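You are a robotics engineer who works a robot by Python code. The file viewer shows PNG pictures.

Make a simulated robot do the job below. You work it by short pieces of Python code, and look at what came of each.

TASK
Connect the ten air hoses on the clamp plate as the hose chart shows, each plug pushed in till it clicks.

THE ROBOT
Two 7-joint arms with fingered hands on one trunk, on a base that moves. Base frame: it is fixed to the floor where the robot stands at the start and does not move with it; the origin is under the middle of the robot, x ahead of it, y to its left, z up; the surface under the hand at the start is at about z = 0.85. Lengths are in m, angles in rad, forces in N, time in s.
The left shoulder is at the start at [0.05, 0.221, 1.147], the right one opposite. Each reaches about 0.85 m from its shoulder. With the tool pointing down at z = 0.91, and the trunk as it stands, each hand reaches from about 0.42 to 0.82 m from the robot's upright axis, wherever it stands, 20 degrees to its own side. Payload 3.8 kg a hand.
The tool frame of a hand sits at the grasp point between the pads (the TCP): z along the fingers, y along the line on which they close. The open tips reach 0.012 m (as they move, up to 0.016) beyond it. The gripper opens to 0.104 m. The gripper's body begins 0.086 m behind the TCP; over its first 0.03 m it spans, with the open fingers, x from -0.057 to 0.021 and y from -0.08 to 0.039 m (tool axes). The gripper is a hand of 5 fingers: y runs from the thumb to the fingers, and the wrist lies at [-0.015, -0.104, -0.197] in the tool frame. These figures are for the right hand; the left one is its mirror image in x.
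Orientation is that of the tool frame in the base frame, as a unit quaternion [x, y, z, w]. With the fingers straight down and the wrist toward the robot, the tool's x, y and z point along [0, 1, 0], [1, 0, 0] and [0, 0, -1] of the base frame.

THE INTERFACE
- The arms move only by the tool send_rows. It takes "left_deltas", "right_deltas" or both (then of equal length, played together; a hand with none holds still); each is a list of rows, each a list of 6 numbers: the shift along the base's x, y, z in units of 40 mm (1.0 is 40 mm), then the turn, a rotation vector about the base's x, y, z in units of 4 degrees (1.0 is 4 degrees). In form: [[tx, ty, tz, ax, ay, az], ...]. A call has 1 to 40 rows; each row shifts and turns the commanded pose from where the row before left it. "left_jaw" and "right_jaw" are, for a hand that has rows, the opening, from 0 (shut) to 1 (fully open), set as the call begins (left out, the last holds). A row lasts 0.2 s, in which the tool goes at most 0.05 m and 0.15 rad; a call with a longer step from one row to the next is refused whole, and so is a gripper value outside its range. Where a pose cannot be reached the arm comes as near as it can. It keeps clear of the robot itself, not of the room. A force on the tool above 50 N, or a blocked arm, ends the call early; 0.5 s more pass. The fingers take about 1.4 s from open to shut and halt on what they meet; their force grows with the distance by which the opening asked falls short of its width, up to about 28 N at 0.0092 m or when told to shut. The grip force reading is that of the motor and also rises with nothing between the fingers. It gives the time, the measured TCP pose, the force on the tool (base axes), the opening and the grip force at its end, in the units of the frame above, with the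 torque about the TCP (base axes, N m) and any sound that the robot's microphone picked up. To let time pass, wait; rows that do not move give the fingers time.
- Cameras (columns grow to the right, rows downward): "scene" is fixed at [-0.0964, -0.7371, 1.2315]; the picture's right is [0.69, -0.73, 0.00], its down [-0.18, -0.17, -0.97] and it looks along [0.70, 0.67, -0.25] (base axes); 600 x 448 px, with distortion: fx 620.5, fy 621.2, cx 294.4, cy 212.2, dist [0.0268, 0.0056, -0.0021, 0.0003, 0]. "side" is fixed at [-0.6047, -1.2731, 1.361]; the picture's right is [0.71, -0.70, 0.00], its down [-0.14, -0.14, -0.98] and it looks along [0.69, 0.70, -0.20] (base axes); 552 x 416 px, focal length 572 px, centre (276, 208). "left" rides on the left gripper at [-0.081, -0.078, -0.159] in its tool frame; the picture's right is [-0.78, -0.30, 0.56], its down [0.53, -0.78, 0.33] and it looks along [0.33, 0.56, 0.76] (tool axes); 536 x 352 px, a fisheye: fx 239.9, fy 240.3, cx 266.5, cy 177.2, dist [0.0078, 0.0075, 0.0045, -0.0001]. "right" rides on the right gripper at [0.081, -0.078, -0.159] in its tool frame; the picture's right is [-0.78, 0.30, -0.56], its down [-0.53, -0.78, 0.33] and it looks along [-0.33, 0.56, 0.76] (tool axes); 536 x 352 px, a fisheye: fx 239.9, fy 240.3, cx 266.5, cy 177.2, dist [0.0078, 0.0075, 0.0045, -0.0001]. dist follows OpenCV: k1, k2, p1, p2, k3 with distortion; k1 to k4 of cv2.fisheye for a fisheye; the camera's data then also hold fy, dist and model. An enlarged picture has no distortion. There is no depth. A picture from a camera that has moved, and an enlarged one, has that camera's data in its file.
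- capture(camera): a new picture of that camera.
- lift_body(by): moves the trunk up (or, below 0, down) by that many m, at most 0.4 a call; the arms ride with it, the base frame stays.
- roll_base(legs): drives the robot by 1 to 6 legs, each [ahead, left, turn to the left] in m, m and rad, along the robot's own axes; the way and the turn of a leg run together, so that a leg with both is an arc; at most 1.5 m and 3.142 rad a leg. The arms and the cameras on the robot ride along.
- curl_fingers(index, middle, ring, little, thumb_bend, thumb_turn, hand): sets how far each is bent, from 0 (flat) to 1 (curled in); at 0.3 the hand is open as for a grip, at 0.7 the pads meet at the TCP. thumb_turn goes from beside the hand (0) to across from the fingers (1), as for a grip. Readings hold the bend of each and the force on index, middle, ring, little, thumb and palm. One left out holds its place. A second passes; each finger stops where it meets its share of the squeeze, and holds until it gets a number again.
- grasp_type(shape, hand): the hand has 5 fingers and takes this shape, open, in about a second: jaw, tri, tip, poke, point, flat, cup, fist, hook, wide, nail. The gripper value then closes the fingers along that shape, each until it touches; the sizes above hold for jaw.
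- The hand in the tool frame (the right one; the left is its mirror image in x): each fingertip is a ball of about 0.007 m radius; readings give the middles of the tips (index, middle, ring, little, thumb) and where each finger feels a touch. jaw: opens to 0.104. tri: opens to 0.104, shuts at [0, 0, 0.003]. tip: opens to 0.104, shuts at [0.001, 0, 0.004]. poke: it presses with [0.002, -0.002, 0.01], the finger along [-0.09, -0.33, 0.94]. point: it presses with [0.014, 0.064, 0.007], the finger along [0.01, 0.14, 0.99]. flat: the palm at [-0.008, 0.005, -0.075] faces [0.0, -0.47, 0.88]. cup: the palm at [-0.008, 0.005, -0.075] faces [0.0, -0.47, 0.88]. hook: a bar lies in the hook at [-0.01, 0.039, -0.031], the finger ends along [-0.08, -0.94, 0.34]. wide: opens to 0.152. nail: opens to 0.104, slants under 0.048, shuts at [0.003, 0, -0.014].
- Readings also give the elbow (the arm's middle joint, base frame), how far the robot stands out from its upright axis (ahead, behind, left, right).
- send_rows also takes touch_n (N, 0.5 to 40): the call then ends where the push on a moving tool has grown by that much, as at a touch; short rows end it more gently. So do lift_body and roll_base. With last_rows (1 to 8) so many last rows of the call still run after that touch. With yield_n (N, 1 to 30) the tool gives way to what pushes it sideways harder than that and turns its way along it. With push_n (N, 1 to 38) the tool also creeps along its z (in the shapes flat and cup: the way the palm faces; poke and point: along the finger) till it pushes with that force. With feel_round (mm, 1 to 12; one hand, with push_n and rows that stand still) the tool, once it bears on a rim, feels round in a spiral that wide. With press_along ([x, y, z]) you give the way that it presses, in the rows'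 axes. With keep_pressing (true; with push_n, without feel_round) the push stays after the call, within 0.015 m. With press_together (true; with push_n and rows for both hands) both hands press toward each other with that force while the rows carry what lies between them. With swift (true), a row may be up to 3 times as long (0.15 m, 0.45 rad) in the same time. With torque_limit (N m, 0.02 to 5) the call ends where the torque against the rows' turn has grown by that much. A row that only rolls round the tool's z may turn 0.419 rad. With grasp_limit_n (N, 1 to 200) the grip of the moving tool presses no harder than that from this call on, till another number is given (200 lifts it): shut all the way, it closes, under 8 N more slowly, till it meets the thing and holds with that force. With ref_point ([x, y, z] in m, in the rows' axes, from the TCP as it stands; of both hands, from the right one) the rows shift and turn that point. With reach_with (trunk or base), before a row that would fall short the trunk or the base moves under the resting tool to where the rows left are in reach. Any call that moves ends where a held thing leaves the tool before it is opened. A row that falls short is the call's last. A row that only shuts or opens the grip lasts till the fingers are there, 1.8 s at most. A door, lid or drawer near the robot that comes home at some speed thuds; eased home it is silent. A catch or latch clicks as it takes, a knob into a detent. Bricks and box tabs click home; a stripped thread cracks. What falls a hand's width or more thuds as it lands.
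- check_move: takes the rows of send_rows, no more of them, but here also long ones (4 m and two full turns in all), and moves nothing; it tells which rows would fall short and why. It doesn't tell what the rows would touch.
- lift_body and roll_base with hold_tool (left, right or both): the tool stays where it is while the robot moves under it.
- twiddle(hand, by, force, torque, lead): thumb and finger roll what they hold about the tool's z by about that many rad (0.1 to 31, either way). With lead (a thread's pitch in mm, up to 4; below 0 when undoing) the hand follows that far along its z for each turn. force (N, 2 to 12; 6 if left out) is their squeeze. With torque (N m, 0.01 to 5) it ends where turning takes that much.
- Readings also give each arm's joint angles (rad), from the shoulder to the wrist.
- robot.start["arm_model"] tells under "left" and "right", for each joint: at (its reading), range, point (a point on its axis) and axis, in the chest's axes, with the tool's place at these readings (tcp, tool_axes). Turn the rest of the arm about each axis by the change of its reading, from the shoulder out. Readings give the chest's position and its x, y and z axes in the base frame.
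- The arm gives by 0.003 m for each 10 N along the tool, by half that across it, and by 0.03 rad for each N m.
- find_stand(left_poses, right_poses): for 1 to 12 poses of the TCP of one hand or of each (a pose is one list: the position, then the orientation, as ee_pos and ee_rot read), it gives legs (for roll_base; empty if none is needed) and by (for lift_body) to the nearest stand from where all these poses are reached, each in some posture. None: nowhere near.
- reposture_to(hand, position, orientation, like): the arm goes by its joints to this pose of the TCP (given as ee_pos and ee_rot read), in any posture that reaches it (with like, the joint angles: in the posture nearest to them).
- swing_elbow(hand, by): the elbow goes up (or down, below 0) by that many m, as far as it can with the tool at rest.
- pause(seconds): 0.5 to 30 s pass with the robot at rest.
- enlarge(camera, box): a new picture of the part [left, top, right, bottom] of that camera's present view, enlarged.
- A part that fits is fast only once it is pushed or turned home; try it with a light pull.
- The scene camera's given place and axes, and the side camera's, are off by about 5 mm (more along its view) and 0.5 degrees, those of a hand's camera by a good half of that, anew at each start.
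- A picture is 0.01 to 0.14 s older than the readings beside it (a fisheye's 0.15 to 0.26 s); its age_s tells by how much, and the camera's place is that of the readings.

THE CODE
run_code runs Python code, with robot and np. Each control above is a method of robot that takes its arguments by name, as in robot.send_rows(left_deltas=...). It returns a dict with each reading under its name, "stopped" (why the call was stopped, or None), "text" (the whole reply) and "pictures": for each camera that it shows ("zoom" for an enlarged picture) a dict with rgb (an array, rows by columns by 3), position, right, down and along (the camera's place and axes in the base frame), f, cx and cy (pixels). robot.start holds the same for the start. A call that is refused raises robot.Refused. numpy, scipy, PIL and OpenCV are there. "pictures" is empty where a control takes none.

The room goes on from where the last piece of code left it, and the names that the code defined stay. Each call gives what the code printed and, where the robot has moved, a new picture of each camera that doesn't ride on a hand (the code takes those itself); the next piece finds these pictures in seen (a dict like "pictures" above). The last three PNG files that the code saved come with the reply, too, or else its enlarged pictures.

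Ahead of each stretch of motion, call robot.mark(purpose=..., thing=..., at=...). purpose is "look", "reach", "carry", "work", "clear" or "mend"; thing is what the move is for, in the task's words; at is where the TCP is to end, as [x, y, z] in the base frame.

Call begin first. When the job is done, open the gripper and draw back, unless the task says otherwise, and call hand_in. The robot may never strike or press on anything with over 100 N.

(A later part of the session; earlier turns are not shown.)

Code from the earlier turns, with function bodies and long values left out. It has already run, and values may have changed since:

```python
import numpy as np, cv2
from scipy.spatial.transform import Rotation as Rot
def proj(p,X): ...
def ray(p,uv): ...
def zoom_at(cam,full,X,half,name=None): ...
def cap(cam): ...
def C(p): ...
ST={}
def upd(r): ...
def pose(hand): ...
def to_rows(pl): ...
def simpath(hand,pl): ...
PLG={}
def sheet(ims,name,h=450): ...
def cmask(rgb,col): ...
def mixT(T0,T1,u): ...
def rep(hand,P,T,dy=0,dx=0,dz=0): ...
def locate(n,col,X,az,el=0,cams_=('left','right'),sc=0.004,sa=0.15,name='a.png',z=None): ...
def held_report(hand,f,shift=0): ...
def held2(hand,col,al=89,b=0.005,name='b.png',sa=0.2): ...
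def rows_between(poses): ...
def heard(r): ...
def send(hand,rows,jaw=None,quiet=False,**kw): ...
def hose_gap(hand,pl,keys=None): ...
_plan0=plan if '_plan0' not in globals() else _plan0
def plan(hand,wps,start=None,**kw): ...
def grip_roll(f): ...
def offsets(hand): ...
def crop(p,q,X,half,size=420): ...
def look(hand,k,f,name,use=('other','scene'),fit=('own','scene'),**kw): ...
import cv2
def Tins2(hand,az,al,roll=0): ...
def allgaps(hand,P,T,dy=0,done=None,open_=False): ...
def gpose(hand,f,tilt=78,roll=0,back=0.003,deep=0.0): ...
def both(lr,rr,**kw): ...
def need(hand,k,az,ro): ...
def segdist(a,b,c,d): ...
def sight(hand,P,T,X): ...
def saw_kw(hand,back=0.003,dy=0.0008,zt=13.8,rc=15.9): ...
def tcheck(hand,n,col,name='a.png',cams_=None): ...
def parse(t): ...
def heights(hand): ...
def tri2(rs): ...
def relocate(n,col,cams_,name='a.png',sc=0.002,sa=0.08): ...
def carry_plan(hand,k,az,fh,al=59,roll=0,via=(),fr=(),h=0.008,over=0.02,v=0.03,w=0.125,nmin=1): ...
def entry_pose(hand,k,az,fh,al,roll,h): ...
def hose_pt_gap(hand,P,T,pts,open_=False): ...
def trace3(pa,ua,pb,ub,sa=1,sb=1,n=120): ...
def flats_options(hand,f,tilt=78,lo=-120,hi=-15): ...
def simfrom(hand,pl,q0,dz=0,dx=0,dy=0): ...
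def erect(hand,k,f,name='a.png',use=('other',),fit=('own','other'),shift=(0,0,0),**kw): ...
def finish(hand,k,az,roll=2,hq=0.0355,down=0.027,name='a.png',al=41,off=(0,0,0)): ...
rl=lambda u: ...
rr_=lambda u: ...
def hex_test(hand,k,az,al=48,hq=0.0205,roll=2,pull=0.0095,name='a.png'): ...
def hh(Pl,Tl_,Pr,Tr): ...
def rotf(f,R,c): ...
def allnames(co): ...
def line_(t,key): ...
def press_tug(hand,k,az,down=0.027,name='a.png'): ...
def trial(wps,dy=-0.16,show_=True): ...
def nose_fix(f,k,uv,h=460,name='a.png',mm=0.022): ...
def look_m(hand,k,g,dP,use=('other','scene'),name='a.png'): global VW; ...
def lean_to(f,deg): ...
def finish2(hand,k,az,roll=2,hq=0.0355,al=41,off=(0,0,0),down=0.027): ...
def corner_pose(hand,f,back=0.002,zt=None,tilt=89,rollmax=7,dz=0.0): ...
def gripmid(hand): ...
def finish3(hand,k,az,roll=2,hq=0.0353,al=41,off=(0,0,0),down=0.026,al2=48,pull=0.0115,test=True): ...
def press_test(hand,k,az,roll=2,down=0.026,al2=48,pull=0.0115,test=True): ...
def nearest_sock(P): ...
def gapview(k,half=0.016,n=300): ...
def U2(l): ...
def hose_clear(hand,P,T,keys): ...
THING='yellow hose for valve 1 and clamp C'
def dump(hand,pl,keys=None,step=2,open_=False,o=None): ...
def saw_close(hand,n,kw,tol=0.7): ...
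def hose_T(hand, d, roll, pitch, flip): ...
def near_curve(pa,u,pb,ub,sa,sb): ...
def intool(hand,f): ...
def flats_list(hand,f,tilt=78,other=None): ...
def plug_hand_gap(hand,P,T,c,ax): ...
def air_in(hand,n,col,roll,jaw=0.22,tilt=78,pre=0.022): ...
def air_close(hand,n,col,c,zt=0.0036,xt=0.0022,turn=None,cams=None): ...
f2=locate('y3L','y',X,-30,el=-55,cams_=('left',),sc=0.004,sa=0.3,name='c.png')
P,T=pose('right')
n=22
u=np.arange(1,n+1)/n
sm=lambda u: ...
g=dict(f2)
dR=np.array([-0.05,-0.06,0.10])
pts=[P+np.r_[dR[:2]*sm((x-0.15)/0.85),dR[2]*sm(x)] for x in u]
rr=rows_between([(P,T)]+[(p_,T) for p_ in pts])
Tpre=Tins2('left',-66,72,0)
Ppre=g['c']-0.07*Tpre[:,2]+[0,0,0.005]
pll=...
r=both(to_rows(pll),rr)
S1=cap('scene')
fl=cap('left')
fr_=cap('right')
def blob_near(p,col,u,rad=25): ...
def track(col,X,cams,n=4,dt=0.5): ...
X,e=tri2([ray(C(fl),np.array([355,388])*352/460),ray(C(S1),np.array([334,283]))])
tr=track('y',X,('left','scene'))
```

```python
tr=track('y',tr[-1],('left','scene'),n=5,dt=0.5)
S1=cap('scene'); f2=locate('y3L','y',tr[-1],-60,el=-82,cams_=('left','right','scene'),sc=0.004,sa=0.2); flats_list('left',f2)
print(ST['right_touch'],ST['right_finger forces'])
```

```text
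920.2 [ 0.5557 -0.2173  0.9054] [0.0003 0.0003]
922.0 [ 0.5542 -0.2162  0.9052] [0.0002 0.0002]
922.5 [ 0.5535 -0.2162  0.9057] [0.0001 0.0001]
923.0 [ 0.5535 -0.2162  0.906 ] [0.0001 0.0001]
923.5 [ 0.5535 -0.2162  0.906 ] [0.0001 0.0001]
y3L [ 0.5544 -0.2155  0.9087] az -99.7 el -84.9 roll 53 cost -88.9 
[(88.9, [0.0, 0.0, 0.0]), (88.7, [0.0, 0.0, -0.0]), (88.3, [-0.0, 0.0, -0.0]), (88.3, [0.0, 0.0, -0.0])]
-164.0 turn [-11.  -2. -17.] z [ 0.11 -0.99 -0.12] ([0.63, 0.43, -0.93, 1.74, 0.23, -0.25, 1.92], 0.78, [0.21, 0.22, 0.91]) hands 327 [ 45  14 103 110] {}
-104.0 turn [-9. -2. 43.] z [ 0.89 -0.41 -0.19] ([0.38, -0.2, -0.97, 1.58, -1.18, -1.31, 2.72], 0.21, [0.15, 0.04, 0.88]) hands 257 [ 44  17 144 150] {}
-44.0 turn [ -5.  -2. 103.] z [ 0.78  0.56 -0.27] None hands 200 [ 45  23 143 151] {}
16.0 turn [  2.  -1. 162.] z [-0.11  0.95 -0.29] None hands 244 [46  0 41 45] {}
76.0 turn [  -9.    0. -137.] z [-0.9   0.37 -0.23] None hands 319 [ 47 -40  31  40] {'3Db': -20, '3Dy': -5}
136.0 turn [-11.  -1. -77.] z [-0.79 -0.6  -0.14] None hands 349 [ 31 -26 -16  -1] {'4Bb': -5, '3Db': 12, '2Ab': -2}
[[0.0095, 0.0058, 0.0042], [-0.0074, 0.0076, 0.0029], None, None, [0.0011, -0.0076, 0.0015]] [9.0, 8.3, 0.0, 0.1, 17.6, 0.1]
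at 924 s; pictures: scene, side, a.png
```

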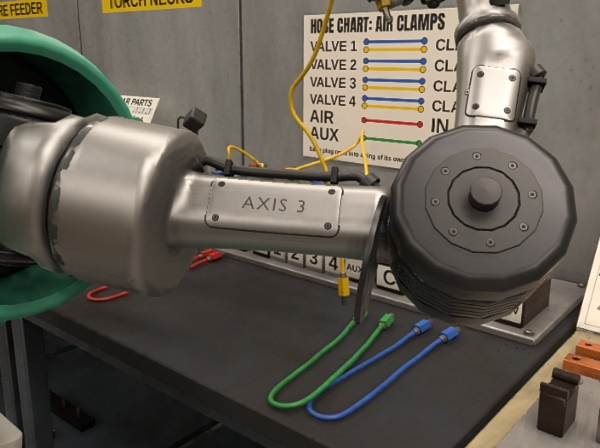

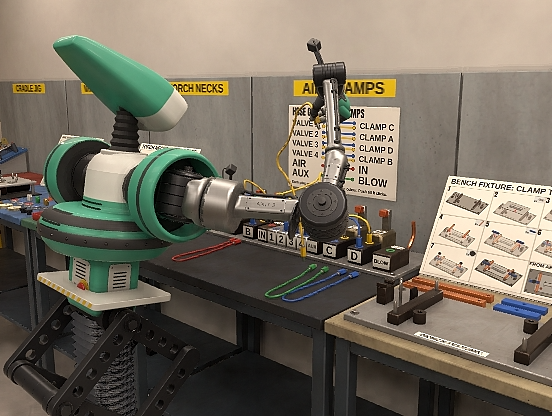

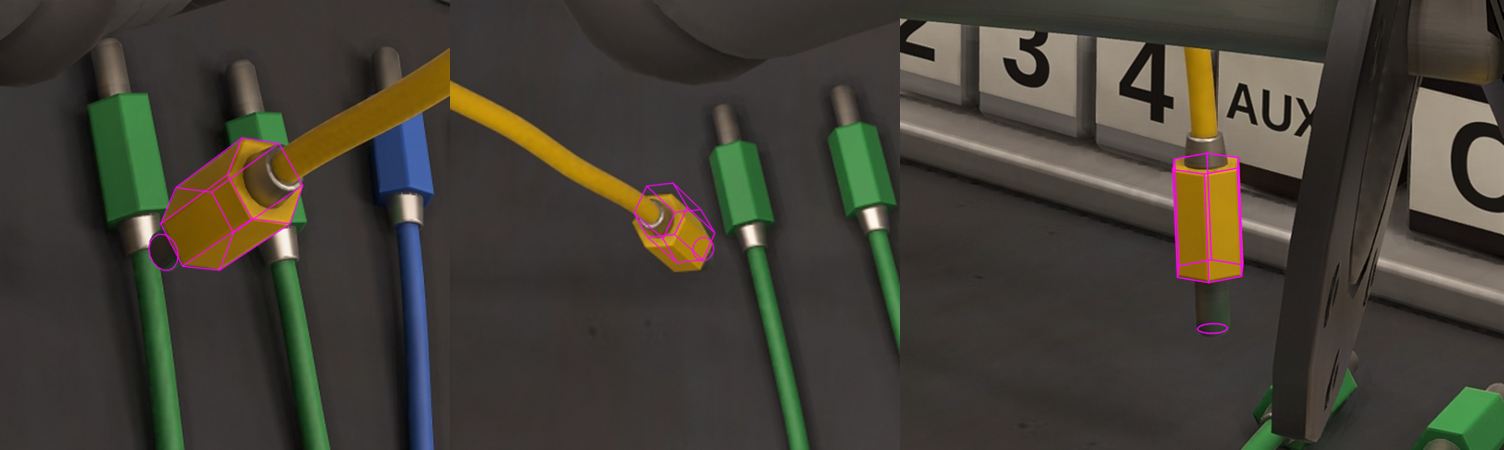

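```python
P,T=pose('right'); c0=np.array([0.554,-0.2157,0.9078]); dR=np.array([0.045,0.005,0.04]); n=20; u=np.arange(1,n+1)/n
def swing_free(P,T,c0,dR,yaw,n):
    out=[]
    for x in np.arange(1,n+1)/n:
        Rm=Rot.from_rotvec([0,0,np.radians(yaw)*sm(x)]).as_matrix(); out.append((c0+dR*sm(x)+Rm@(P-c0),Rm@T))
    return out
seq=swing_free(P,T,c0,dR,-36,n); o=simpath('right',(seq,)); print(np.round(seq[-1][0],3),np.round(o[-1][0],2),np.round(o[-1][-1][3],2),max(x[1] for x in o),int(1000*hh(*pose('left'),*seq[-1])))
g=rotf(f2,Rot.from_rotvec([0,0,np.radians(-36)]).as_matrix(),c0+dR); flats_list('left',g,other=seq[-1]); print(int(1000*plug_hand_gap('left',*pose('left'),g['c']+[0,0,0.06],g['ax'])))
print(robot.check_move(right_deltas=rows_between([(P,T)]+seq))['text'][:200])
```

```text
[ 0.515 -0.252  1.33 ] [ 1.84  0.82 -0.72  2.02  1.05 -1.84  2.02] [ 0.28 -0.52  1.19] 9.698614026049183e-05 250
-164.0 turn [-12.   2. -53.] z [-0.49 -0.86 -0.12] ([1.57, 0.29, -1.95, 0.96, 0.4, 0.8, 2.61], 0.4, [0.35, 0.18, 1.09]) hands 328 [32  6 19 21] {'4Bb': -17, '2Ab': 8}
-104.0 turn [-9.  1.  7.] z [ 0.48 -0.86 -0.19] ([0.48, 0.09, -0.72, 1.8, -0.3, -0.73, 2.09], 0.49, [0.19, 0.13, 0.88]) hands 258 [57 57 84 87] {}
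-44.0 turn [-5. -0. 67.] z [ 0.96 -0.01 -0.27] ([0.92, -0.4, -1.12, 1.05, -0.8, -1.87, 2.93], 0.0, [0.26, -0.02, 0.97]) hands 201 [ 77  62 115 118] {}
16.0 turn [  2.  -2. 126.] z [ 0.47  0.83 -0.29] None hands 245 [86 64 93 92] {}
76.0 turn [ -10.    3. -173.] z [-0.51  0.83 -0.23] None hands 319 [ 75  -6 -18 -36] {'3Db': -23, '3Dy': -15}
136.0 turn [ -12.    3. -113.] z [-0.99 -0.02 -0.14] None hands 350 [35 -7 -5 -6] {'3Db': -21, '3Dy': -39, '4By': 0}
61
every row is in reach
right fingertips at the last pose, as now bent (base frame): [[0.528, -0.254, 1.335], [0.52, -0.261, 1.322], [0.463, -0.296, 1.347], [0.454, -0.303, 1.34], [0.507, -0.241, 1.329]
at 924 s; pictures: scene, side
```

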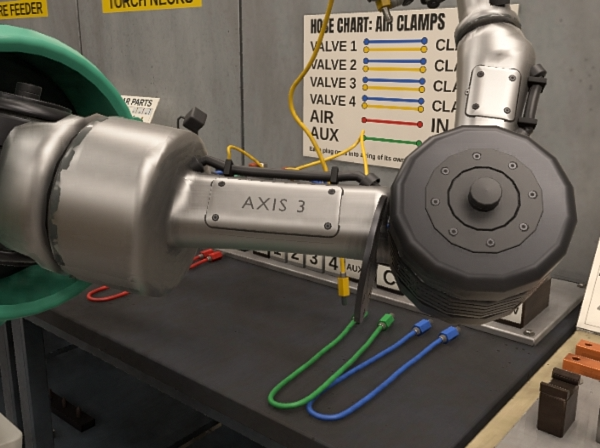

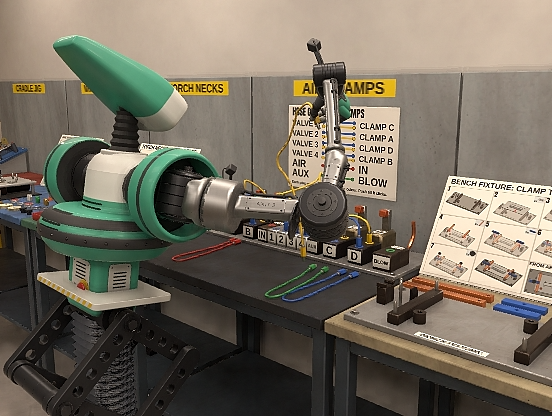

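```python
Pg,Tg=gpose('left',g,78,-104); Ppre=Pg-0.05*Tg[:,2]
pll=_plan0('left',[(Ppre,Tg)],nmin=n); dump('left',pll,step=10)
r=both(to_rows(pll),rows_between([(P,T)]+seq),left_jaw=0.25); print(r['stopped'],heard(r),r.get('right_touch'))
upd(robot.pause(seconds=2.0)); _=cap('side')
tr=track('y',g['c'],('left','scene'),n=4,dt=0.5)
S1=cap('scene'); PLG['y3L']=dict(g,c=tr[-1]); f2=relocate('y3L','y',('left','scene'),sc=0.004,sa=0.15); flats_list('left',f2)
```

```text
[ 0.568 -0.137  1.003] [110 116 106  99] {} [ 1.25  0.77 -1.39  2.1   0.02 -0.86  2.66] [0.28 0.3  1.05] 
[ 0.571 -0.152  0.98 ] [93 89 96 92] {} [ 1.15  0.68 -1.38  2.05 -0.15 -0.91  2.8 ] [0.28 0.28 1.02] 
[ 0.574 -0.164  0.961] [82 66 90 90] {} [ 1.07  0.6  -1.37  1.99 -0.27 -0.94  2.9 ] [0.28 0.27 0.99] 
t=927.9 ee_pos=[0.5735, -0.1615, 0.9618] wrist_force=[-0.3, 0.7, -0.7] finger forces=[0.0, 0.1, 0.1, 0.0, 0.0, 0.1] tips [[-7.6, 19.3, 5.4], [8.2, 20.0, 3.9], [0.0, -22.2, 2.3]] ['stops so far: 1, the hardest at 55 N']
t=927.9 ee_pos=[0.5137, -0.2523, 1.3302] wrist_force=[0.7, 0.1, -0.7] finger forces=[9.8, 7.6, 0.1, 0.1, 17.4, 0.0] tips [[8.8, 10.5, 4.1], [-8.5, 10.9, 3.1], [0.2, -13.9, 1.6]] ['stops so far: 1, the hardest at 55 N']
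None [] [[0.0089, 0.0072, 0.0042], [-0.0083, 0.0059, 0.003], None, None, [-0.0003, -0.0075, 0.0021]]
930.0 [ 0.5977 -0.2108  0.9462] [0.0012 0.0012]
930.6 [ 0.5973 -0.2105  0.9454] [0.0017 0.0017]
931.1 [ 0.5967 -0.2108  0.9463] [0.0014 0.0014]
931.6 [ 0.597  -0.2106  0.9465] [0.0016 0.0016]
y3L [ 0.5954 -0.2102  0.9451] az -123.7 el -85.1 roll 26 cost -66.5 
[(66.5, [0.0, 0.0, 0.0]), (66.1, [-0.1, -0.0, 0.0]), (65.7, [-0.1, -0.0, -0.0]), (65.5, [-0.1, 0.0, 0.0])]
-173.0 turn [ -4.  -5. -57.] z [-0.45 -0.89 -0.12] ([1.57, 0.34, -1.94, 1.07, 0.45, 0.71, 2.53], 0.47, [0.35, 0.19, 1.09]) hands 328 [33 11 26 29] {'4Bb': -14, '2Ab': 16}
-113.0 turn [-0. -1.  3.] z [ 0.53 -0.83 -0.17] ([0.41, 0.02, -0.69, 1.81, -0.42, -0.73, 2.1], 0.42, [0.17, 0.11, 0.87]) hands 261 [60 53 88 92] {}
-53.0 turn [ 3.  3. 63.] z [ 0.97  0.04 -0.26] None hands 204 [ 80  58 117 121] {}
7.0 turn [  7.   7. 123.] z [ 0.43  0.86 -0.29] None hands 248 [83 61 93 92] {}
67.0 turn [ -10.  -12. -176.] z [-0.55  0.8  -0.24] None hands 319 [ 74 -14 -19 -32] {'3Db': -28, '3Dy': -23}
127.0 turn [  -7.   -8. -117.] z [-0.99 -0.07 -0.16] None hands 352 [ 34  -8 -17 -19] {'3Db': -18, '3Dy': -36, '4By': -11}
at 932 s; pictures: scene, side, a.png
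```

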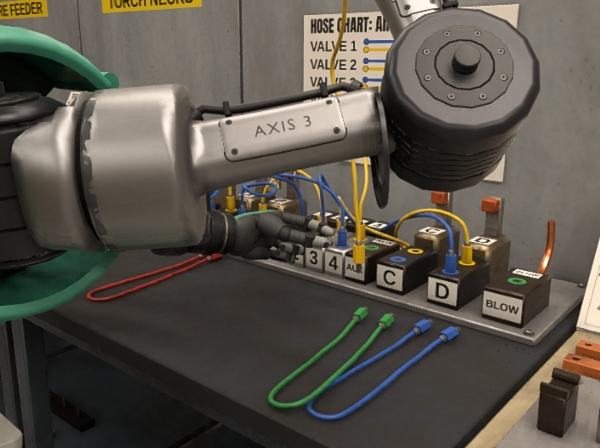

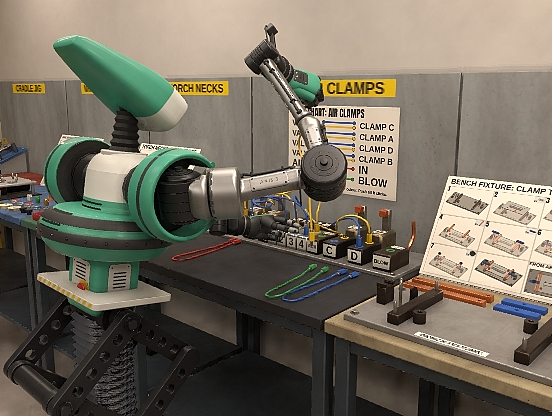

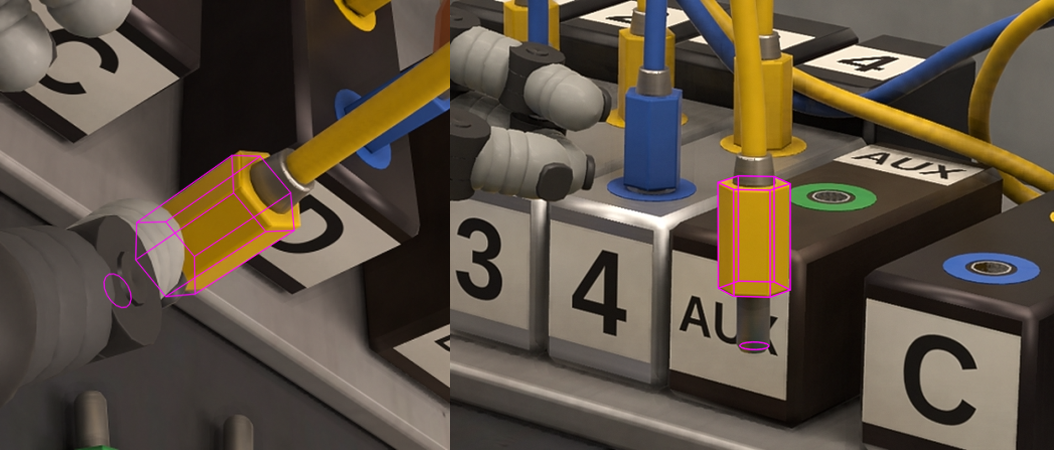

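```python
Pg,Tg=gpose('left',f2,78,-115); Pg=Pg+[0.001,0,0.0008]
robot.mark(purpose='reach',thing=THING,at=list(map(float,Pg)))
r=send('left',to_rows(plan('left',[(Pg-0.02*Tg[:,2],Tg),(Pg,Tg,0.01)],v=0.016,w=0.1)),jaw=0.22); print(r.get('left_touch'),np.round(ST['left_joint angles'],2))
S1=cap('scene'); f2=relocate('y3L','y',('left','scene'),sc=0.002,sa=0.06); c=intool('left',f2)
P,T=pose('left'); f1=locate('tmp','y',f2['c'],np.degrees(np.arctan2(f2['ax'][1],f2['ax'][0])),el=np.degrees(np.arcsin(f2['ax'][2])),cams_=('left','right'),sc=0.002,sa=0.06,name='c.png'); c1=intool('left',f1)
```

```text
t=933.2 ee_pos=[0.5956, -0.2066, 0.9499] wrist_force=[0.0, 0.0, -0.3] finger forces=[0.1, 0.0, 0.0, 0.0, 0.0, 0.0] tips [[-8.8, 18.0, 3.9], [8.5, 18.9, 4.2], [-0.1, -19.9, 3.6]] ['stops so far: 1, the hardest at 55 N']
None [ 0.76  0.32 -1.05  1.8  -0.38 -0.84  2.6 ]
y3L [ 0.5952 -0.2105  0.9453] az -122.2 el -85.6 roll 30 cost -57.5 
[(57.5, [0.0, 0.0, 0.0]), (57.0, [0.0, -0.0, -0.0]), (56.9, [0.0, -0.0, -0.0]), (9.6, [-0.1, 0.0, -0.0])]
in tool [ 4.1 -2.   3.8] tilt 78.3 side 0.5 hexroll -28.1
tmp [ 0.5929 -0.2089  0.9486] az -116.3 el -84.8 roll 30 cost -45.3 
[(45.3, [0.0, 0.0, 0.0]), (45.0, [-0.0, 0.0, -0.0]), (44.1, [-0.0, -0.0, 0.0]), (43.5, [-0.1, -0.1, 0.0])]
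in tool [ 1.4 -3.4  0.8] tilt 77.5 side -0.0 hexroll -28.7
at 933 s; pictures: scene, side, a.png, c.png
```

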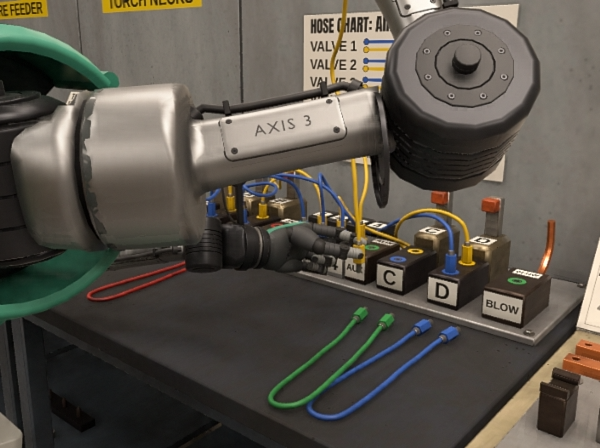

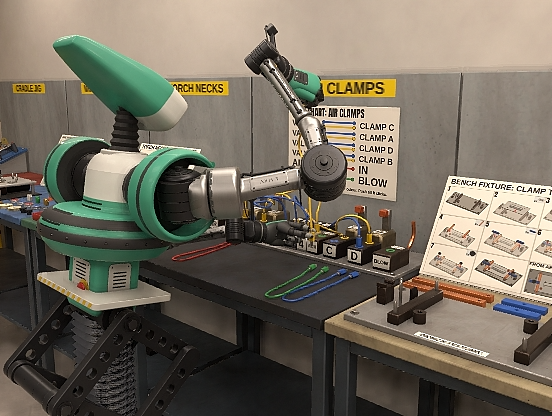

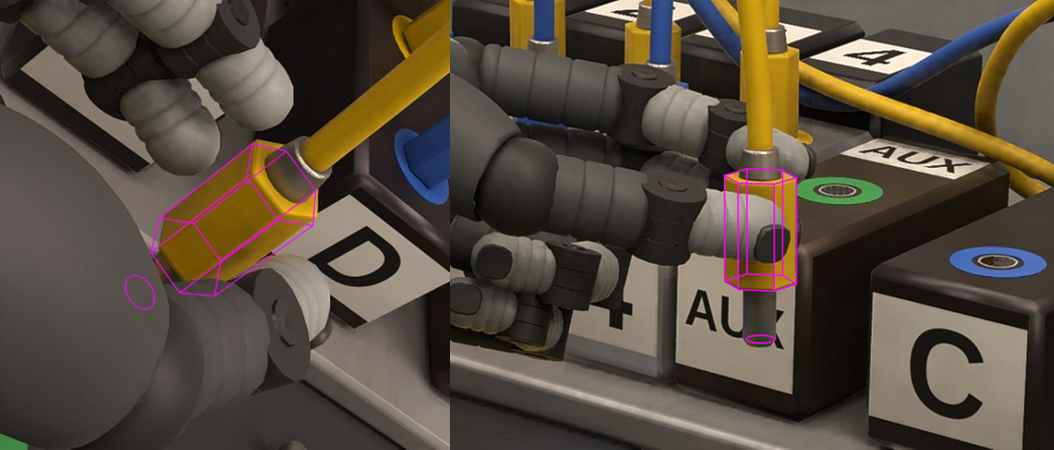

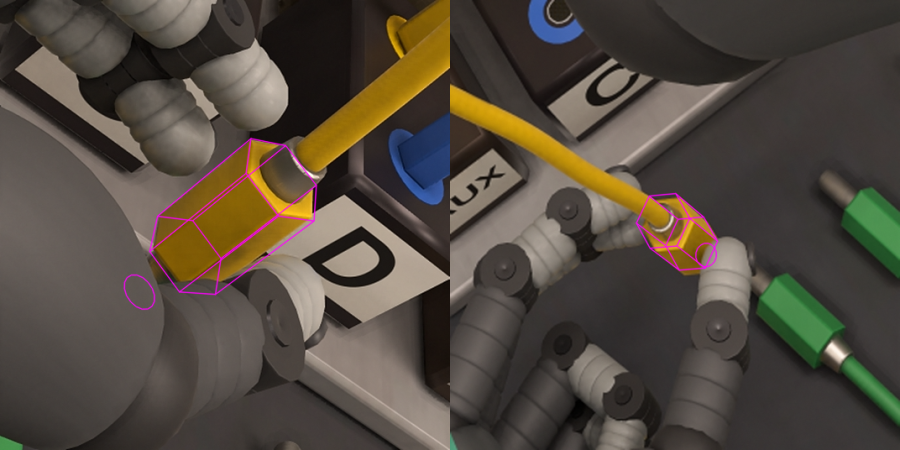

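```python
def tips_overlay(hand,cams,X,f=None,name='a.png',mm=0.03,h=560):
    P,T=pose(hand); W=P+np.array(ST[hand+'_fingertips'])[[0,1,4]]@T.T; ims=[]; out=[]
    for cn in cams:
        fu=C(cap(cn)); hf=37 if cn in('scene','side') else int(np.clip(240*0.04/np.linalg.norm(X-fu['position']),11,45)); p=zoom_at(cn,fu,X,hf); q=C(p)
        im,M=crop(p,q,X,q['f']*mm/np.linalg.norm(X-q['position'])); A=lambda U:np.round((U@M[:,:2].T+M[:,2])*16).astype(np.int32); an=np.arange(40)*np.pi/20
        for c_ in W:
            v=c_-q['position']; v/=np.linalg.norm(v); e1=np.cross(v,[0,0,1.]); e1/=np.linalg.norm(e1); e2=np.cross(v,e1)
            cv2.polylines(im,[A(proj(q,c_+0.007*(np.outer(np.cos(an),e1)+np.outer(np.sin(an),e2))))],True,(0,255,255),1,cv2.LINE_AA,4)
        ims.append(im); out.append((q,M,im.shape[0]))
    sheet(ims,name,h); return out
_=tips_overlay('left',('scene','right'),f2['c'])
```

```text
at 933 s; pictures: a.png
```

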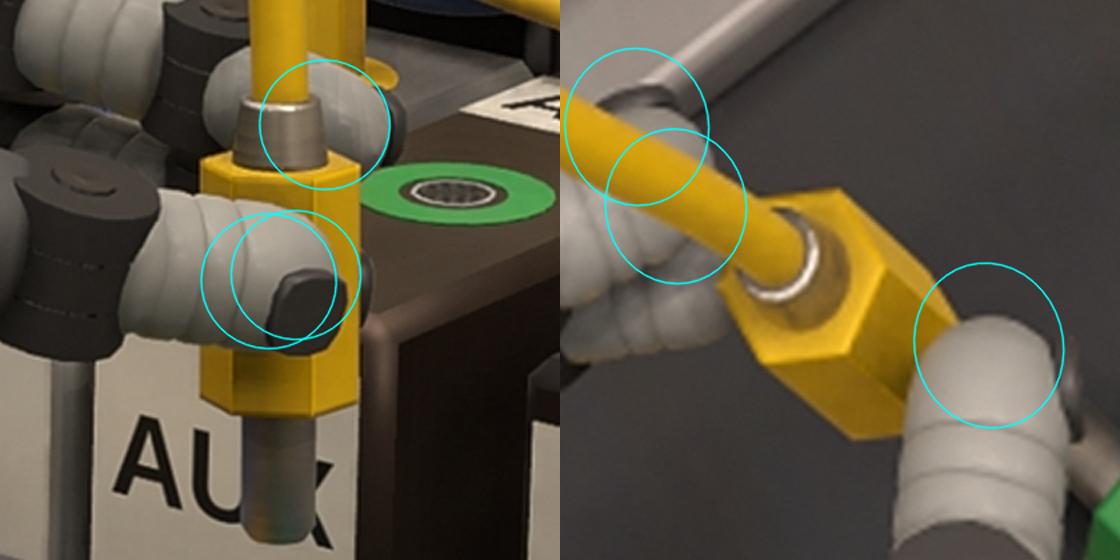

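```python
PLG['y3L']=f2
P,T=pose('left'); d=T@(c-np.array([0.0024,-0.0005,0.0036])); send('left',rows_between([(P,T),(P+d,T)]))
r=send('left',[[0]*6]*2,jaw=0.0,grasp_limit_n=19); print(r.get('left_touch'),offsets('left') if r.get('left_touch') else None)
S1=cap('scene'); fhL=relocate('y3L','y',('left','scene'),sc=0.002,sa=0.06); held_report('left',fhL); print('roll',round(grip_roll(fhL),1))
fhR2=held2('right','y',al=77,b=0.002); print(ST['right_touch'],ST['right_finger forces'])
```

```text
t=933.8 ee_pos=[0.5927, -0.2086, 0.9486] wrist_force=[0.4, 0.1, -0.1] finger forces=[0.0, 0.0, 0.0, 0.0, 0.0, 0.1] tips [[-8.8, 18.0, 3.9], [8.5, 18.9, 4.2], [-0.1, -19.9, 3.6]] ['stops so far: 1, the hardest at 55 N']
t=935.4 ee_pos=[0.5927, -0.2086, 0.9486] wrist_force=[0.4, -0.3, -0.2] finger forces=[9.8, 8.1, 0.0, 0.1, 18.0, 0.0] tips [[-9.1, 10.8, 4.7], [10.3, 10.7, 3.8], [0.0, -13.1, 3.2]] ['stops so far: 1, the hardest at 55 N']
[[-0.0088, 0.0068, 0.004], [0.0101, 0.0064, 0.004], None, None, [0.0002, -0.0085, 0.0026]] [-0.7, 0.2, -0.6]
y3L [ 0.5926 -0.2114  0.9452] az -128.6 el -84.0 roll 33 cost -65.0 
[(65.0, [0.0, 0.0, 0.0]), (64.6, [0.0, 0.0, -0.0]), (64.2, [-0.0, 0.0, -0.0]), (33.7, [-0.2, 0.1, 0.0])]
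held: centre [ 3.1 -1.3  2.8] tilt 78.2 side -1.1 alts [(65.0, [0.0, 0.0, 0.0]), (64.6, [0.0, 0.0, -0.0]), (64.2, [-0.0, 0.0, -0.0]), (33.7, [-0.2, 0.1, 0.0])]
roll -25.4
held: centre [-4.2 -2.1  6.5] tilt 89.1 side -0.2 alts [(30.1, [0.0, 0.0, 0.0]), (30.0, [0.1, -0.0, -0.1]), (29.6, [0.1, 0.0, -0.1]), (29.5, [0.1, -0.0, -0.0])]
[[0.0089, 0.0066, 0.0037], [-0.0089, 0.0065, 0.0023], None, None, [-0.0001, -0.0079, 0.0023]] [9.2, 8.4, 0.0, 0.0, 17.6, 0.0]
at 939 s; pictures: scene, side, a.png, b.png
```

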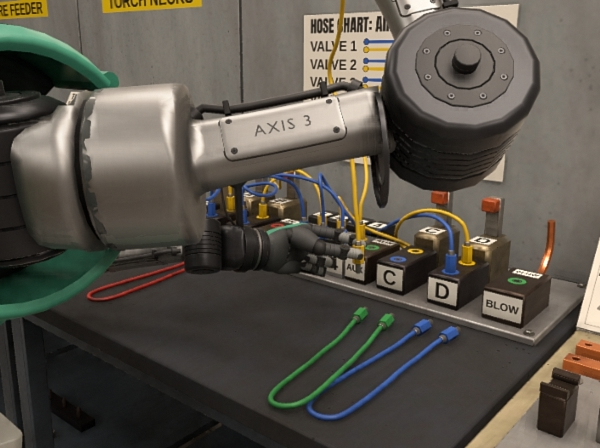

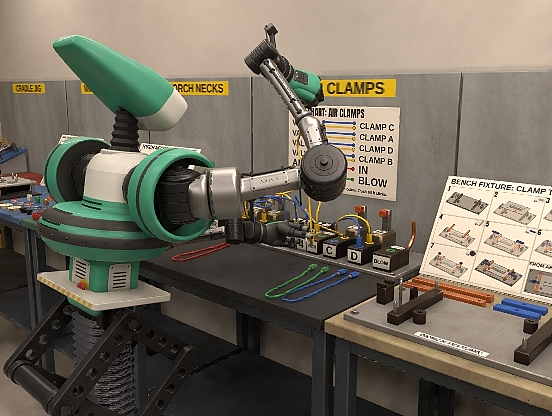

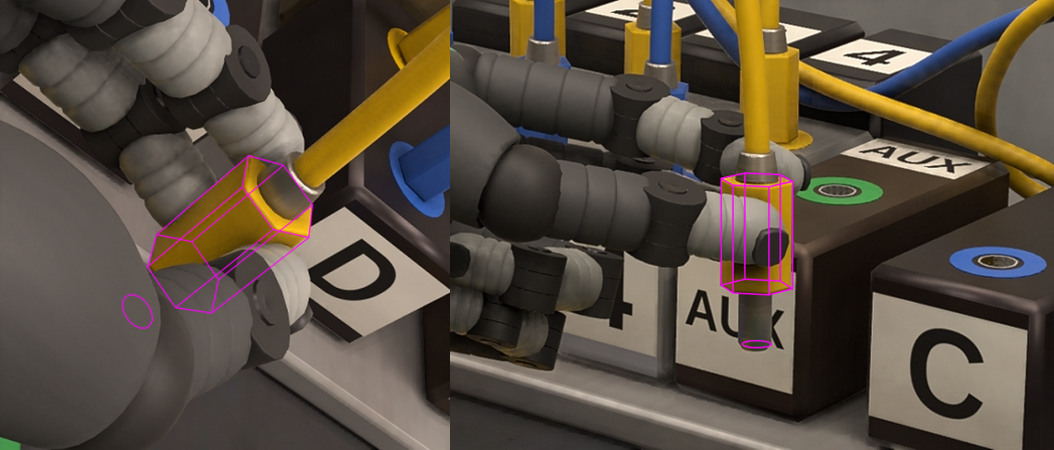

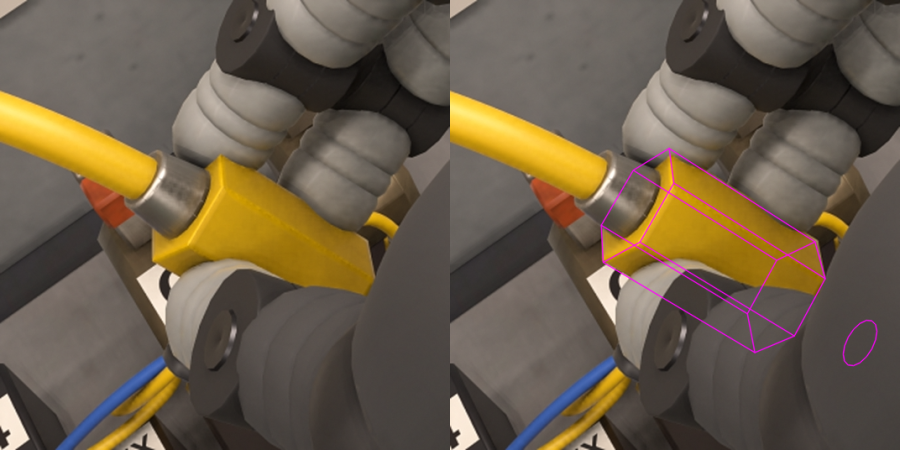

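```python
fhL['ct']=np.array([0.0029,-0.0008,0.0033]); fhR=fhR2; fhR['ct']=np.array([-0.0025,-0.0006,0.0038])
K='C_y'; DEST='clamp C, yellow ring'
for az in(25,32,38,45):
    print(az,[(al,ro,allgaps('right',*entry_pose('right',K,az,fhR,al,ro,-0.003),0.0).tolist()) for al,ro in[(58,6),(61,8),(63,10)]])
AZ=36
plr=carry_plan('right',K,AZ,fhR,al=60,roll=8,via=[(0.56,-0.27,1.20),(0.64,-0.265,1.04),(0.705,-0.23,0.975)],fr=[0.3,0.9,1],h=0.009,over=0.010,v=0.03); dump('right',plr,step=2)
ThL=Tins2('left',-62,68,0); P,T=pose('left')
pll=_plan0('left',[(np.array([0.575,-0.165,1.03]),mixT(T,ThL,0.4)),(np.array([0.60,-0.09,1.115]),ThL),(np.array([0.675,-0.015,1.115]),ThL)],v=0.025,nmin=16); print(); dump('left',pll,step=2)
A1=list(pll[0]); B1=list(plr[0]); n=max(len(A1),len(B1)); A1+=[A1[-1]]*(n-len(A1)); B1+=[B1[-1]]*(n-len(B1)); print([int(1000*hh(*a,*b)) for a,b in zip(A1,B1)],[int(1000*np.linalg.norm(a[0]-b[0])) for a,b in zip(A1,B1)])
```

```text
25 [(58, 6, [3, 2, 25, 30]), (61, 8, [6, 0, 25, 30]), (63, 10, [7, 0, 25, 31])]
32 [(58, 6, [3, 3, 18, 23]), (61, 8, [6, 1, 17, 23]), (63, 10, [7, 0, 17, 24])]
38 [(58, 6, [3, 5, 13, 16]), (61, 8, [6, 3, 12, 16]), (63, 10, [7, 1, 12, 16])]
45 [(58, 6, [4, 6, 9, 9]), (61, 8, [6, 4, 6, 8]), (63, 10, [8, 2, 5, 8])]
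[ 0.517 -0.254  1.322] [391 419 401 385] {} [ 1.8   0.83 -0.71  2.05  1.04 -1.82  2.02] [ 0.28 -0.52  1.19] 
[ 0.534 -0.26   1.274] [367 383 350 334] {} [ 1.66  0.92 -0.73  2.15  0.96 -1.71  2.06] [ 0.27 -0.54  1.16] 
[ 0.554 -0.267  1.218] [312 324 291 275] {} [ 1.51  1.01 -0.77  2.23  0.85 -1.58  2.11] [ 0.25 -0.56  1.13] 
[ 0.578 -0.269  1.164] [253 265 232 216] {} [ 1.38  1.05 -0.85  2.25  0.67 -1.46  2.18] [ 0.24 -0.56  1.11] 
[ 0.605 -0.267  1.11 ] [194 205 172 157] {} [ 1.27  1.03 -0.94  2.22  0.46 -1.36  2.26] [ 0.24 -0.56  1.09] 
[ 0.632 -0.265  1.057] [136 145 114 100] {} [ 1.18  0.98 -1.03  2.14  0.25 -1.28  2.34] [ 0.24 -0.55  1.07] 
[ 0.667 -0.25   1.013] [87 89 66 51] {} [ 1.14  0.86 -1.1   1.97  0.09 -1.21  2.39] [ 0.26 -0.52  1.04] 
[ 0.708 -0.228  0.977] [53 42 31 26] {'3Db': 11, '3Dy': 20} [ 1.14  0.7  -1.14  1.76 -0.01 -1.13  2.42] [ 0.28 -0.49  1.03] 
[ 0.753 -0.2    0.96 ] [18 25 20 17] {'3Db': -8, '3Dy': -3} [ 1.18  0.53 -1.17  1.5  -0.05 -1.05  2.42] [ 0.31 -0.44  1.02] 
[ 0.764 -0.194  0.949] [ 3 13 23 23] {'3Db': -10, '3Dy': -6} [ 1.18  0.49 -1.18  1.42 -0.07 -1.01  2.44] [ 0.31 -0.43  1.02] 

[ 0.592 -0.206  0.954] [64 58 89 92] {} [ 0.76  0.33 -1.05  1.83 -0.37 -0.86  2.58] [0.25 0.19 0.92] 
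[ 0.584 -0.188  0.988] [90 95 96 92] {} [ 0.81  0.4  -1.04  1.95 -0.22 -0.94  2.48] [0.26 0.21 0.94] 
[ 0.578 -0.166  1.026] [123 129 116 106] {} [ 0.89  0.48 -1.    2.06 -0.06 -1.03  2.39] [0.27 0.24 0.96] 
[ 0.584 -0.138  1.06 ] [149 148 132 119] {} [ 0.98  0.56 -0.94  2.1   0.13 -1.07  2.29] [0.27 0.26 0.98] 
[ 0.594 -0.109  1.093] [176 170 152 139] {'4Bb': 22} [ 1.07  0.64 -0.89  2.11  0.33 -1.09  2.19] [0.28 0.28 1.01] 
[ 0.612 -0.079  1.114] [191 182 158 143] {} [ 1.13  0.7  -0.84  2.06  0.48 -1.05  2.09] [0.28 0.29 1.03] 
[ 0.643 -0.047  1.115] [187 173 146 129] {} [ 1.15  0.74 -0.82  1.96  0.58 -0.95  2.  ] [0.27 0.3  1.04] 
[ 0.671 -0.019  1.115] [174 169 144 127] {} [ 1.17  0.77 -0.82  1.85  0.67 -0.86  1.9 ] [0.27 0.31 1.05] 
[ 0.675 -0.015  1.115] [169 166 144 128] {} [ 1.17  0.77 -0.82  1.83  0.68 -0.85  1.89] [0.27 0.31 1.05] 
[254, 230, 205, 189, 182, 156, 132, 119, 121, 135, 155, 173, 173, 172, 165, 147, 127, 118, 118] [378, 345, 299, 256, 218, 187, 166, 156, 159, 174, 195, 214, 228, 243, 252, 253, 254, 257, 259]
at 939 s; pictures: none, as the robot has not moved
```

```python
import inspect
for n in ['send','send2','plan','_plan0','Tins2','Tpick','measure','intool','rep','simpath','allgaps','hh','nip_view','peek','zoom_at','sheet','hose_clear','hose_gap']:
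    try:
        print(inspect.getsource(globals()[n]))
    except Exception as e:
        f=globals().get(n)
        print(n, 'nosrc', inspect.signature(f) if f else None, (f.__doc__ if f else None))
print(pose('right'),pose('left'))
print(fhR['at'],fhR['ct'],fhL['at'],fhL['ct'])
print(len(to_rows(plr)),len(to_rows(pll)))
```

```text
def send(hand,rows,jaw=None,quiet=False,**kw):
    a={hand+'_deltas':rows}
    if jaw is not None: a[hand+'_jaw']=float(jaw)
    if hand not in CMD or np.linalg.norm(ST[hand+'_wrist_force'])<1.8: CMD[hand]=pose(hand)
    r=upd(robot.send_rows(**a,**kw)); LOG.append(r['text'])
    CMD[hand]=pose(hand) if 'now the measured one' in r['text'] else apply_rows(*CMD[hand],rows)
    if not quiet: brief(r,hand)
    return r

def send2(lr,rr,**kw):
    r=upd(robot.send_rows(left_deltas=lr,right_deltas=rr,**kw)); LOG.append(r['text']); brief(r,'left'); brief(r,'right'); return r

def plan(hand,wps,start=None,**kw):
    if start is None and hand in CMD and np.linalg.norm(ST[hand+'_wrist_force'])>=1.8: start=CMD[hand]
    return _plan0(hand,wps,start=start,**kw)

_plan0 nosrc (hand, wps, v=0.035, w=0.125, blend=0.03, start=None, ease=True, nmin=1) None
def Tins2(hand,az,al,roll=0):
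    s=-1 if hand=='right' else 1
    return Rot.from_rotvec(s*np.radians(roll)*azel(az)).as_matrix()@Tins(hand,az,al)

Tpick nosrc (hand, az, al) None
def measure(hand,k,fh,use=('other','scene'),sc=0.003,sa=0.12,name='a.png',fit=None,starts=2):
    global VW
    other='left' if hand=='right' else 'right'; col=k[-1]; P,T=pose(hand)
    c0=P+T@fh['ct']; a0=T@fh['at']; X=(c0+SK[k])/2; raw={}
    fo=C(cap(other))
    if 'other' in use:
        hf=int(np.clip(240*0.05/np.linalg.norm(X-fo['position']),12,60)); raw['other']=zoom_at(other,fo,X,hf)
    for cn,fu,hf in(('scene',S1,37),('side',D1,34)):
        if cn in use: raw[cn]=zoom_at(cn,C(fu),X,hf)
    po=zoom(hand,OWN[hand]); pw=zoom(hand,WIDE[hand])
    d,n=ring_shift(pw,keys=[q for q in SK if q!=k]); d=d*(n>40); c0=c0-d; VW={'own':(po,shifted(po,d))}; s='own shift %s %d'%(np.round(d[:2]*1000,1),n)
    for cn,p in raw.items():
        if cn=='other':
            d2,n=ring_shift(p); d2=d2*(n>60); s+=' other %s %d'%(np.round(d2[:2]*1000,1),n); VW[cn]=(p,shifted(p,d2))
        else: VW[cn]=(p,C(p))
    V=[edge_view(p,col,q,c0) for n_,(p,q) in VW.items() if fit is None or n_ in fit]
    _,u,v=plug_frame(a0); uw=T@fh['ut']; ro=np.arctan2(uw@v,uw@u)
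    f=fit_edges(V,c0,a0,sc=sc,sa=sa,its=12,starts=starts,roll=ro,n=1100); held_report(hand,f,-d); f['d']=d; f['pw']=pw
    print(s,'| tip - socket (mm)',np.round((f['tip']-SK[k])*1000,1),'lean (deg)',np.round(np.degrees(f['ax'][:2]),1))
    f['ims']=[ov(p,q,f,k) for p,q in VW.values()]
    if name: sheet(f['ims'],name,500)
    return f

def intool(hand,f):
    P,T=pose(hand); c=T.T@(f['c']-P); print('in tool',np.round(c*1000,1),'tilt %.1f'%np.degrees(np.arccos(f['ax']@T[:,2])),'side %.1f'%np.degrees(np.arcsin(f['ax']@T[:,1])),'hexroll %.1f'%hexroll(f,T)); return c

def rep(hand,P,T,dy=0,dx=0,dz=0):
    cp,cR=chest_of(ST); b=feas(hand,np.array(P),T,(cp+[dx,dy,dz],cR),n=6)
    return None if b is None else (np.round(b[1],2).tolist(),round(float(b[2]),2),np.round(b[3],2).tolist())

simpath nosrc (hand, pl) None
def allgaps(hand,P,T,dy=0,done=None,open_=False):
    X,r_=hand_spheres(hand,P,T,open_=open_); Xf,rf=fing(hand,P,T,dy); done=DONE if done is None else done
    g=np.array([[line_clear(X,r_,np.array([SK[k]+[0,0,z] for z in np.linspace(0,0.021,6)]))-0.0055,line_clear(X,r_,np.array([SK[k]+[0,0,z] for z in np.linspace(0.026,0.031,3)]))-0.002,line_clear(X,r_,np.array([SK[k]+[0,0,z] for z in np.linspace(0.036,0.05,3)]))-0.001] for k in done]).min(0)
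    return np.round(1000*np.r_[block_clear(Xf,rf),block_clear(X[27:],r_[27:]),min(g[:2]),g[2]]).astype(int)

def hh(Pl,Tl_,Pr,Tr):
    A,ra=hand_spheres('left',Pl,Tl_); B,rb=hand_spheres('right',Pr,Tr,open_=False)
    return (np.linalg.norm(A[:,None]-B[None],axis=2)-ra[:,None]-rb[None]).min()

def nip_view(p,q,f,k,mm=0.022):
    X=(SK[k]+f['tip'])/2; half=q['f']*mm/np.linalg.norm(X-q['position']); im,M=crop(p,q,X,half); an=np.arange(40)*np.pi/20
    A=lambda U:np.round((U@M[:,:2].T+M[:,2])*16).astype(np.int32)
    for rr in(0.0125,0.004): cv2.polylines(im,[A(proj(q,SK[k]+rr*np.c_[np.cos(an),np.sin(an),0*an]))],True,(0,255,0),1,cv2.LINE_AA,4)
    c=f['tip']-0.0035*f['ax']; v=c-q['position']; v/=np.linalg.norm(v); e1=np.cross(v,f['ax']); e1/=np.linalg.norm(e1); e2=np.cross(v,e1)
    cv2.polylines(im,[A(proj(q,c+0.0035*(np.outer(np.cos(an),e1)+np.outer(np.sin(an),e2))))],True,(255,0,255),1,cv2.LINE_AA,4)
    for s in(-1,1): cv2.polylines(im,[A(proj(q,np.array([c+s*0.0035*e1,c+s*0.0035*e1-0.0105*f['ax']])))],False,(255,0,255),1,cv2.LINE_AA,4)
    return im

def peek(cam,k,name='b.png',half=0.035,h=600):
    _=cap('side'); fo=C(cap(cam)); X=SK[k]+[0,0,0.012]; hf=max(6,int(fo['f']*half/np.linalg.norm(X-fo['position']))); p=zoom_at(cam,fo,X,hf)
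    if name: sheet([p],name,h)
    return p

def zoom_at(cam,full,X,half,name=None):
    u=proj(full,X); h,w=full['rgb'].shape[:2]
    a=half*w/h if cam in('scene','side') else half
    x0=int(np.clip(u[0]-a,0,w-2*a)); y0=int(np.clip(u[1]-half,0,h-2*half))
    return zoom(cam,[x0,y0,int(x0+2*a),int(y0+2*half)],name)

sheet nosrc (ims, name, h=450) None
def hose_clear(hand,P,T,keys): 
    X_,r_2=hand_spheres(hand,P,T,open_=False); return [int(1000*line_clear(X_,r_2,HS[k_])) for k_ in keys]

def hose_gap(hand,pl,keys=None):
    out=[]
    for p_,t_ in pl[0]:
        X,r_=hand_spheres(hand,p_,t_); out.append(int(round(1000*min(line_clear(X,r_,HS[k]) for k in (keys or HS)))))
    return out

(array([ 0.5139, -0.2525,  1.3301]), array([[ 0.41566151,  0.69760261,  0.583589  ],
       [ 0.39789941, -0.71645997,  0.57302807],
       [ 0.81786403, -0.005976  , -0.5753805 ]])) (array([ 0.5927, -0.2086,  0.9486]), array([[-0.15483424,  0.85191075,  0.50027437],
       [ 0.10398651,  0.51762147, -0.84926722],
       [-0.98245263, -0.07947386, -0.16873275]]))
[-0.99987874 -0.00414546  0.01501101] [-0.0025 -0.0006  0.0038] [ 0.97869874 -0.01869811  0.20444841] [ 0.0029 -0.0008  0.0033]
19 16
at 939 s; pictures: none, as the robot has not moved
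```

```python
S1=cap('scene'); D1=cap('side')
from PIL import Image
Image.fromarray(S1['rgb']).resize((900,672)).save('s.png'); Image.fromarray(D1['rgb']).resize((828,624)).save('d.png')
```

```text
at 942 s; pictures: s.png, d.png
```

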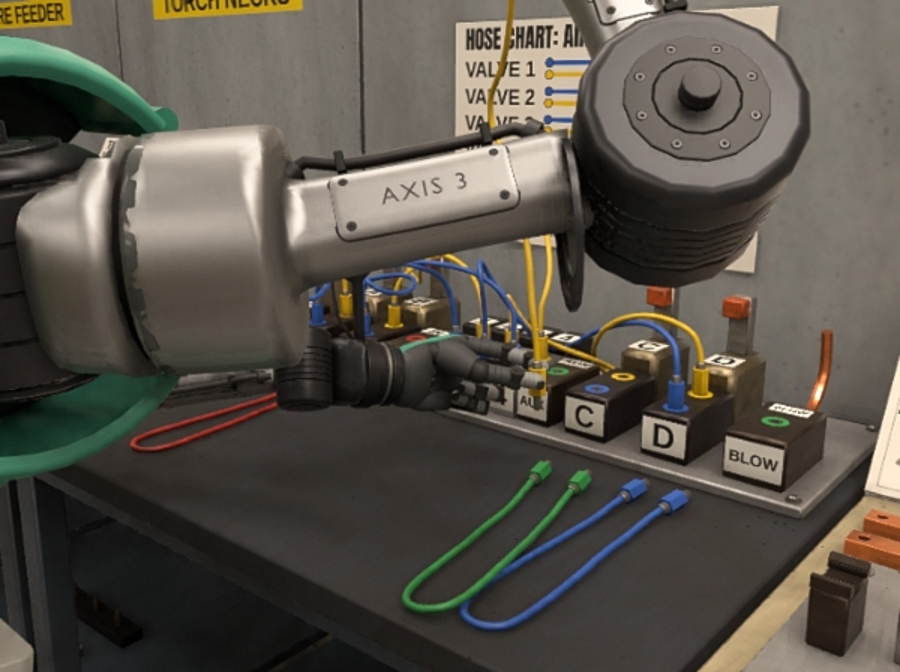

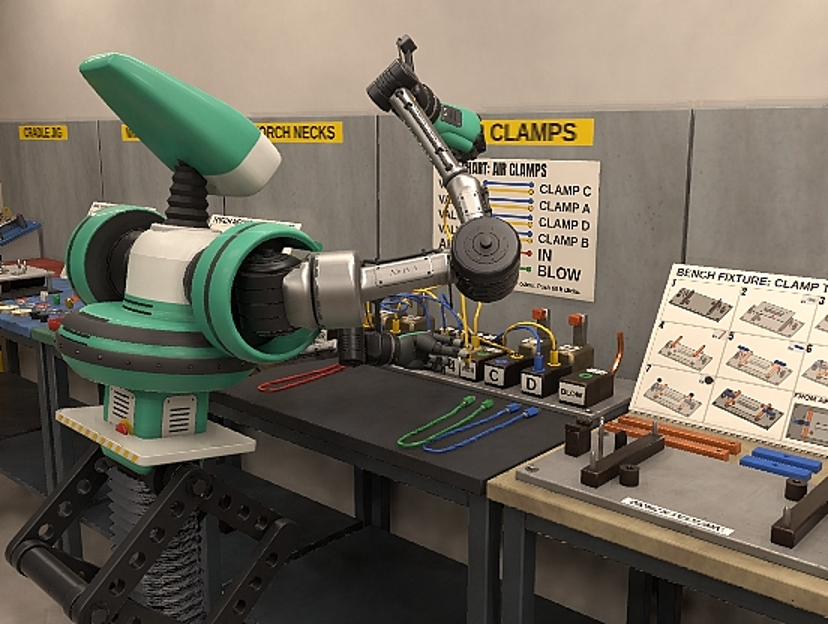

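```python
robot.mark(purpose='carry',thing=THING,at=list(map(float,plr[0][-1][0])))
r=both(to_rows(pll),to_rows(plr))
print(r['stopped'],heard(r), plr[0][-1][0], pose('right')[0])
S1=cap('scene'); D1=cap('side')
f=look('right','C_y',fhR,'a.png',use=('other','scene'),fit=('own','other'))
```

```text
t=946.5 ee_pos=[0.676, -0.0161, 1.1149] wrist_force=[0.5, -0.3, -0.9] finger forces=[9.8, 7.6, 0.0, 0.0, 17.3, 0.1] tips [[-7.3, 11.0, 4.5], [8.3, 11.1, 4.6], [0.0, -13.1, 3.2]] ['stops so far: 1, the hardest at 55 N']
t=946.5 ee_pos=[0.7646, -0.1956, 0.9504] wrist_force=[-3.2, -2.0, 0.8] finger forces=[9.3, 8.6, 0.0, 0.0, 18.0, 0.0] tips [[9.1, 10.1, 4.4], [-8.4, 11.5, 4.2], [0.0, -12.4, 1.8]] ['stops so far: 1, the hardest at 55 N']
None [] [ 0.76411789 -0.19378266  0.94902075] [ 0.7646 -0.1956  0.9504]
held: centre [-1.1 -4.3  3.1] tilt 87.3 side 2.0 alts [(40.8, [0.0, 0.0, 0.0]), (40.1, [0.0, -0.0, -0.0])]
own shift [0. 0.] 0 other [1.  1.5] 245 | tip - socket (mm) [ 3.3  5.3 12. ] lean (deg) [-15.9 -22.8]
at 947 s; pictures: scene, side, a.png
```

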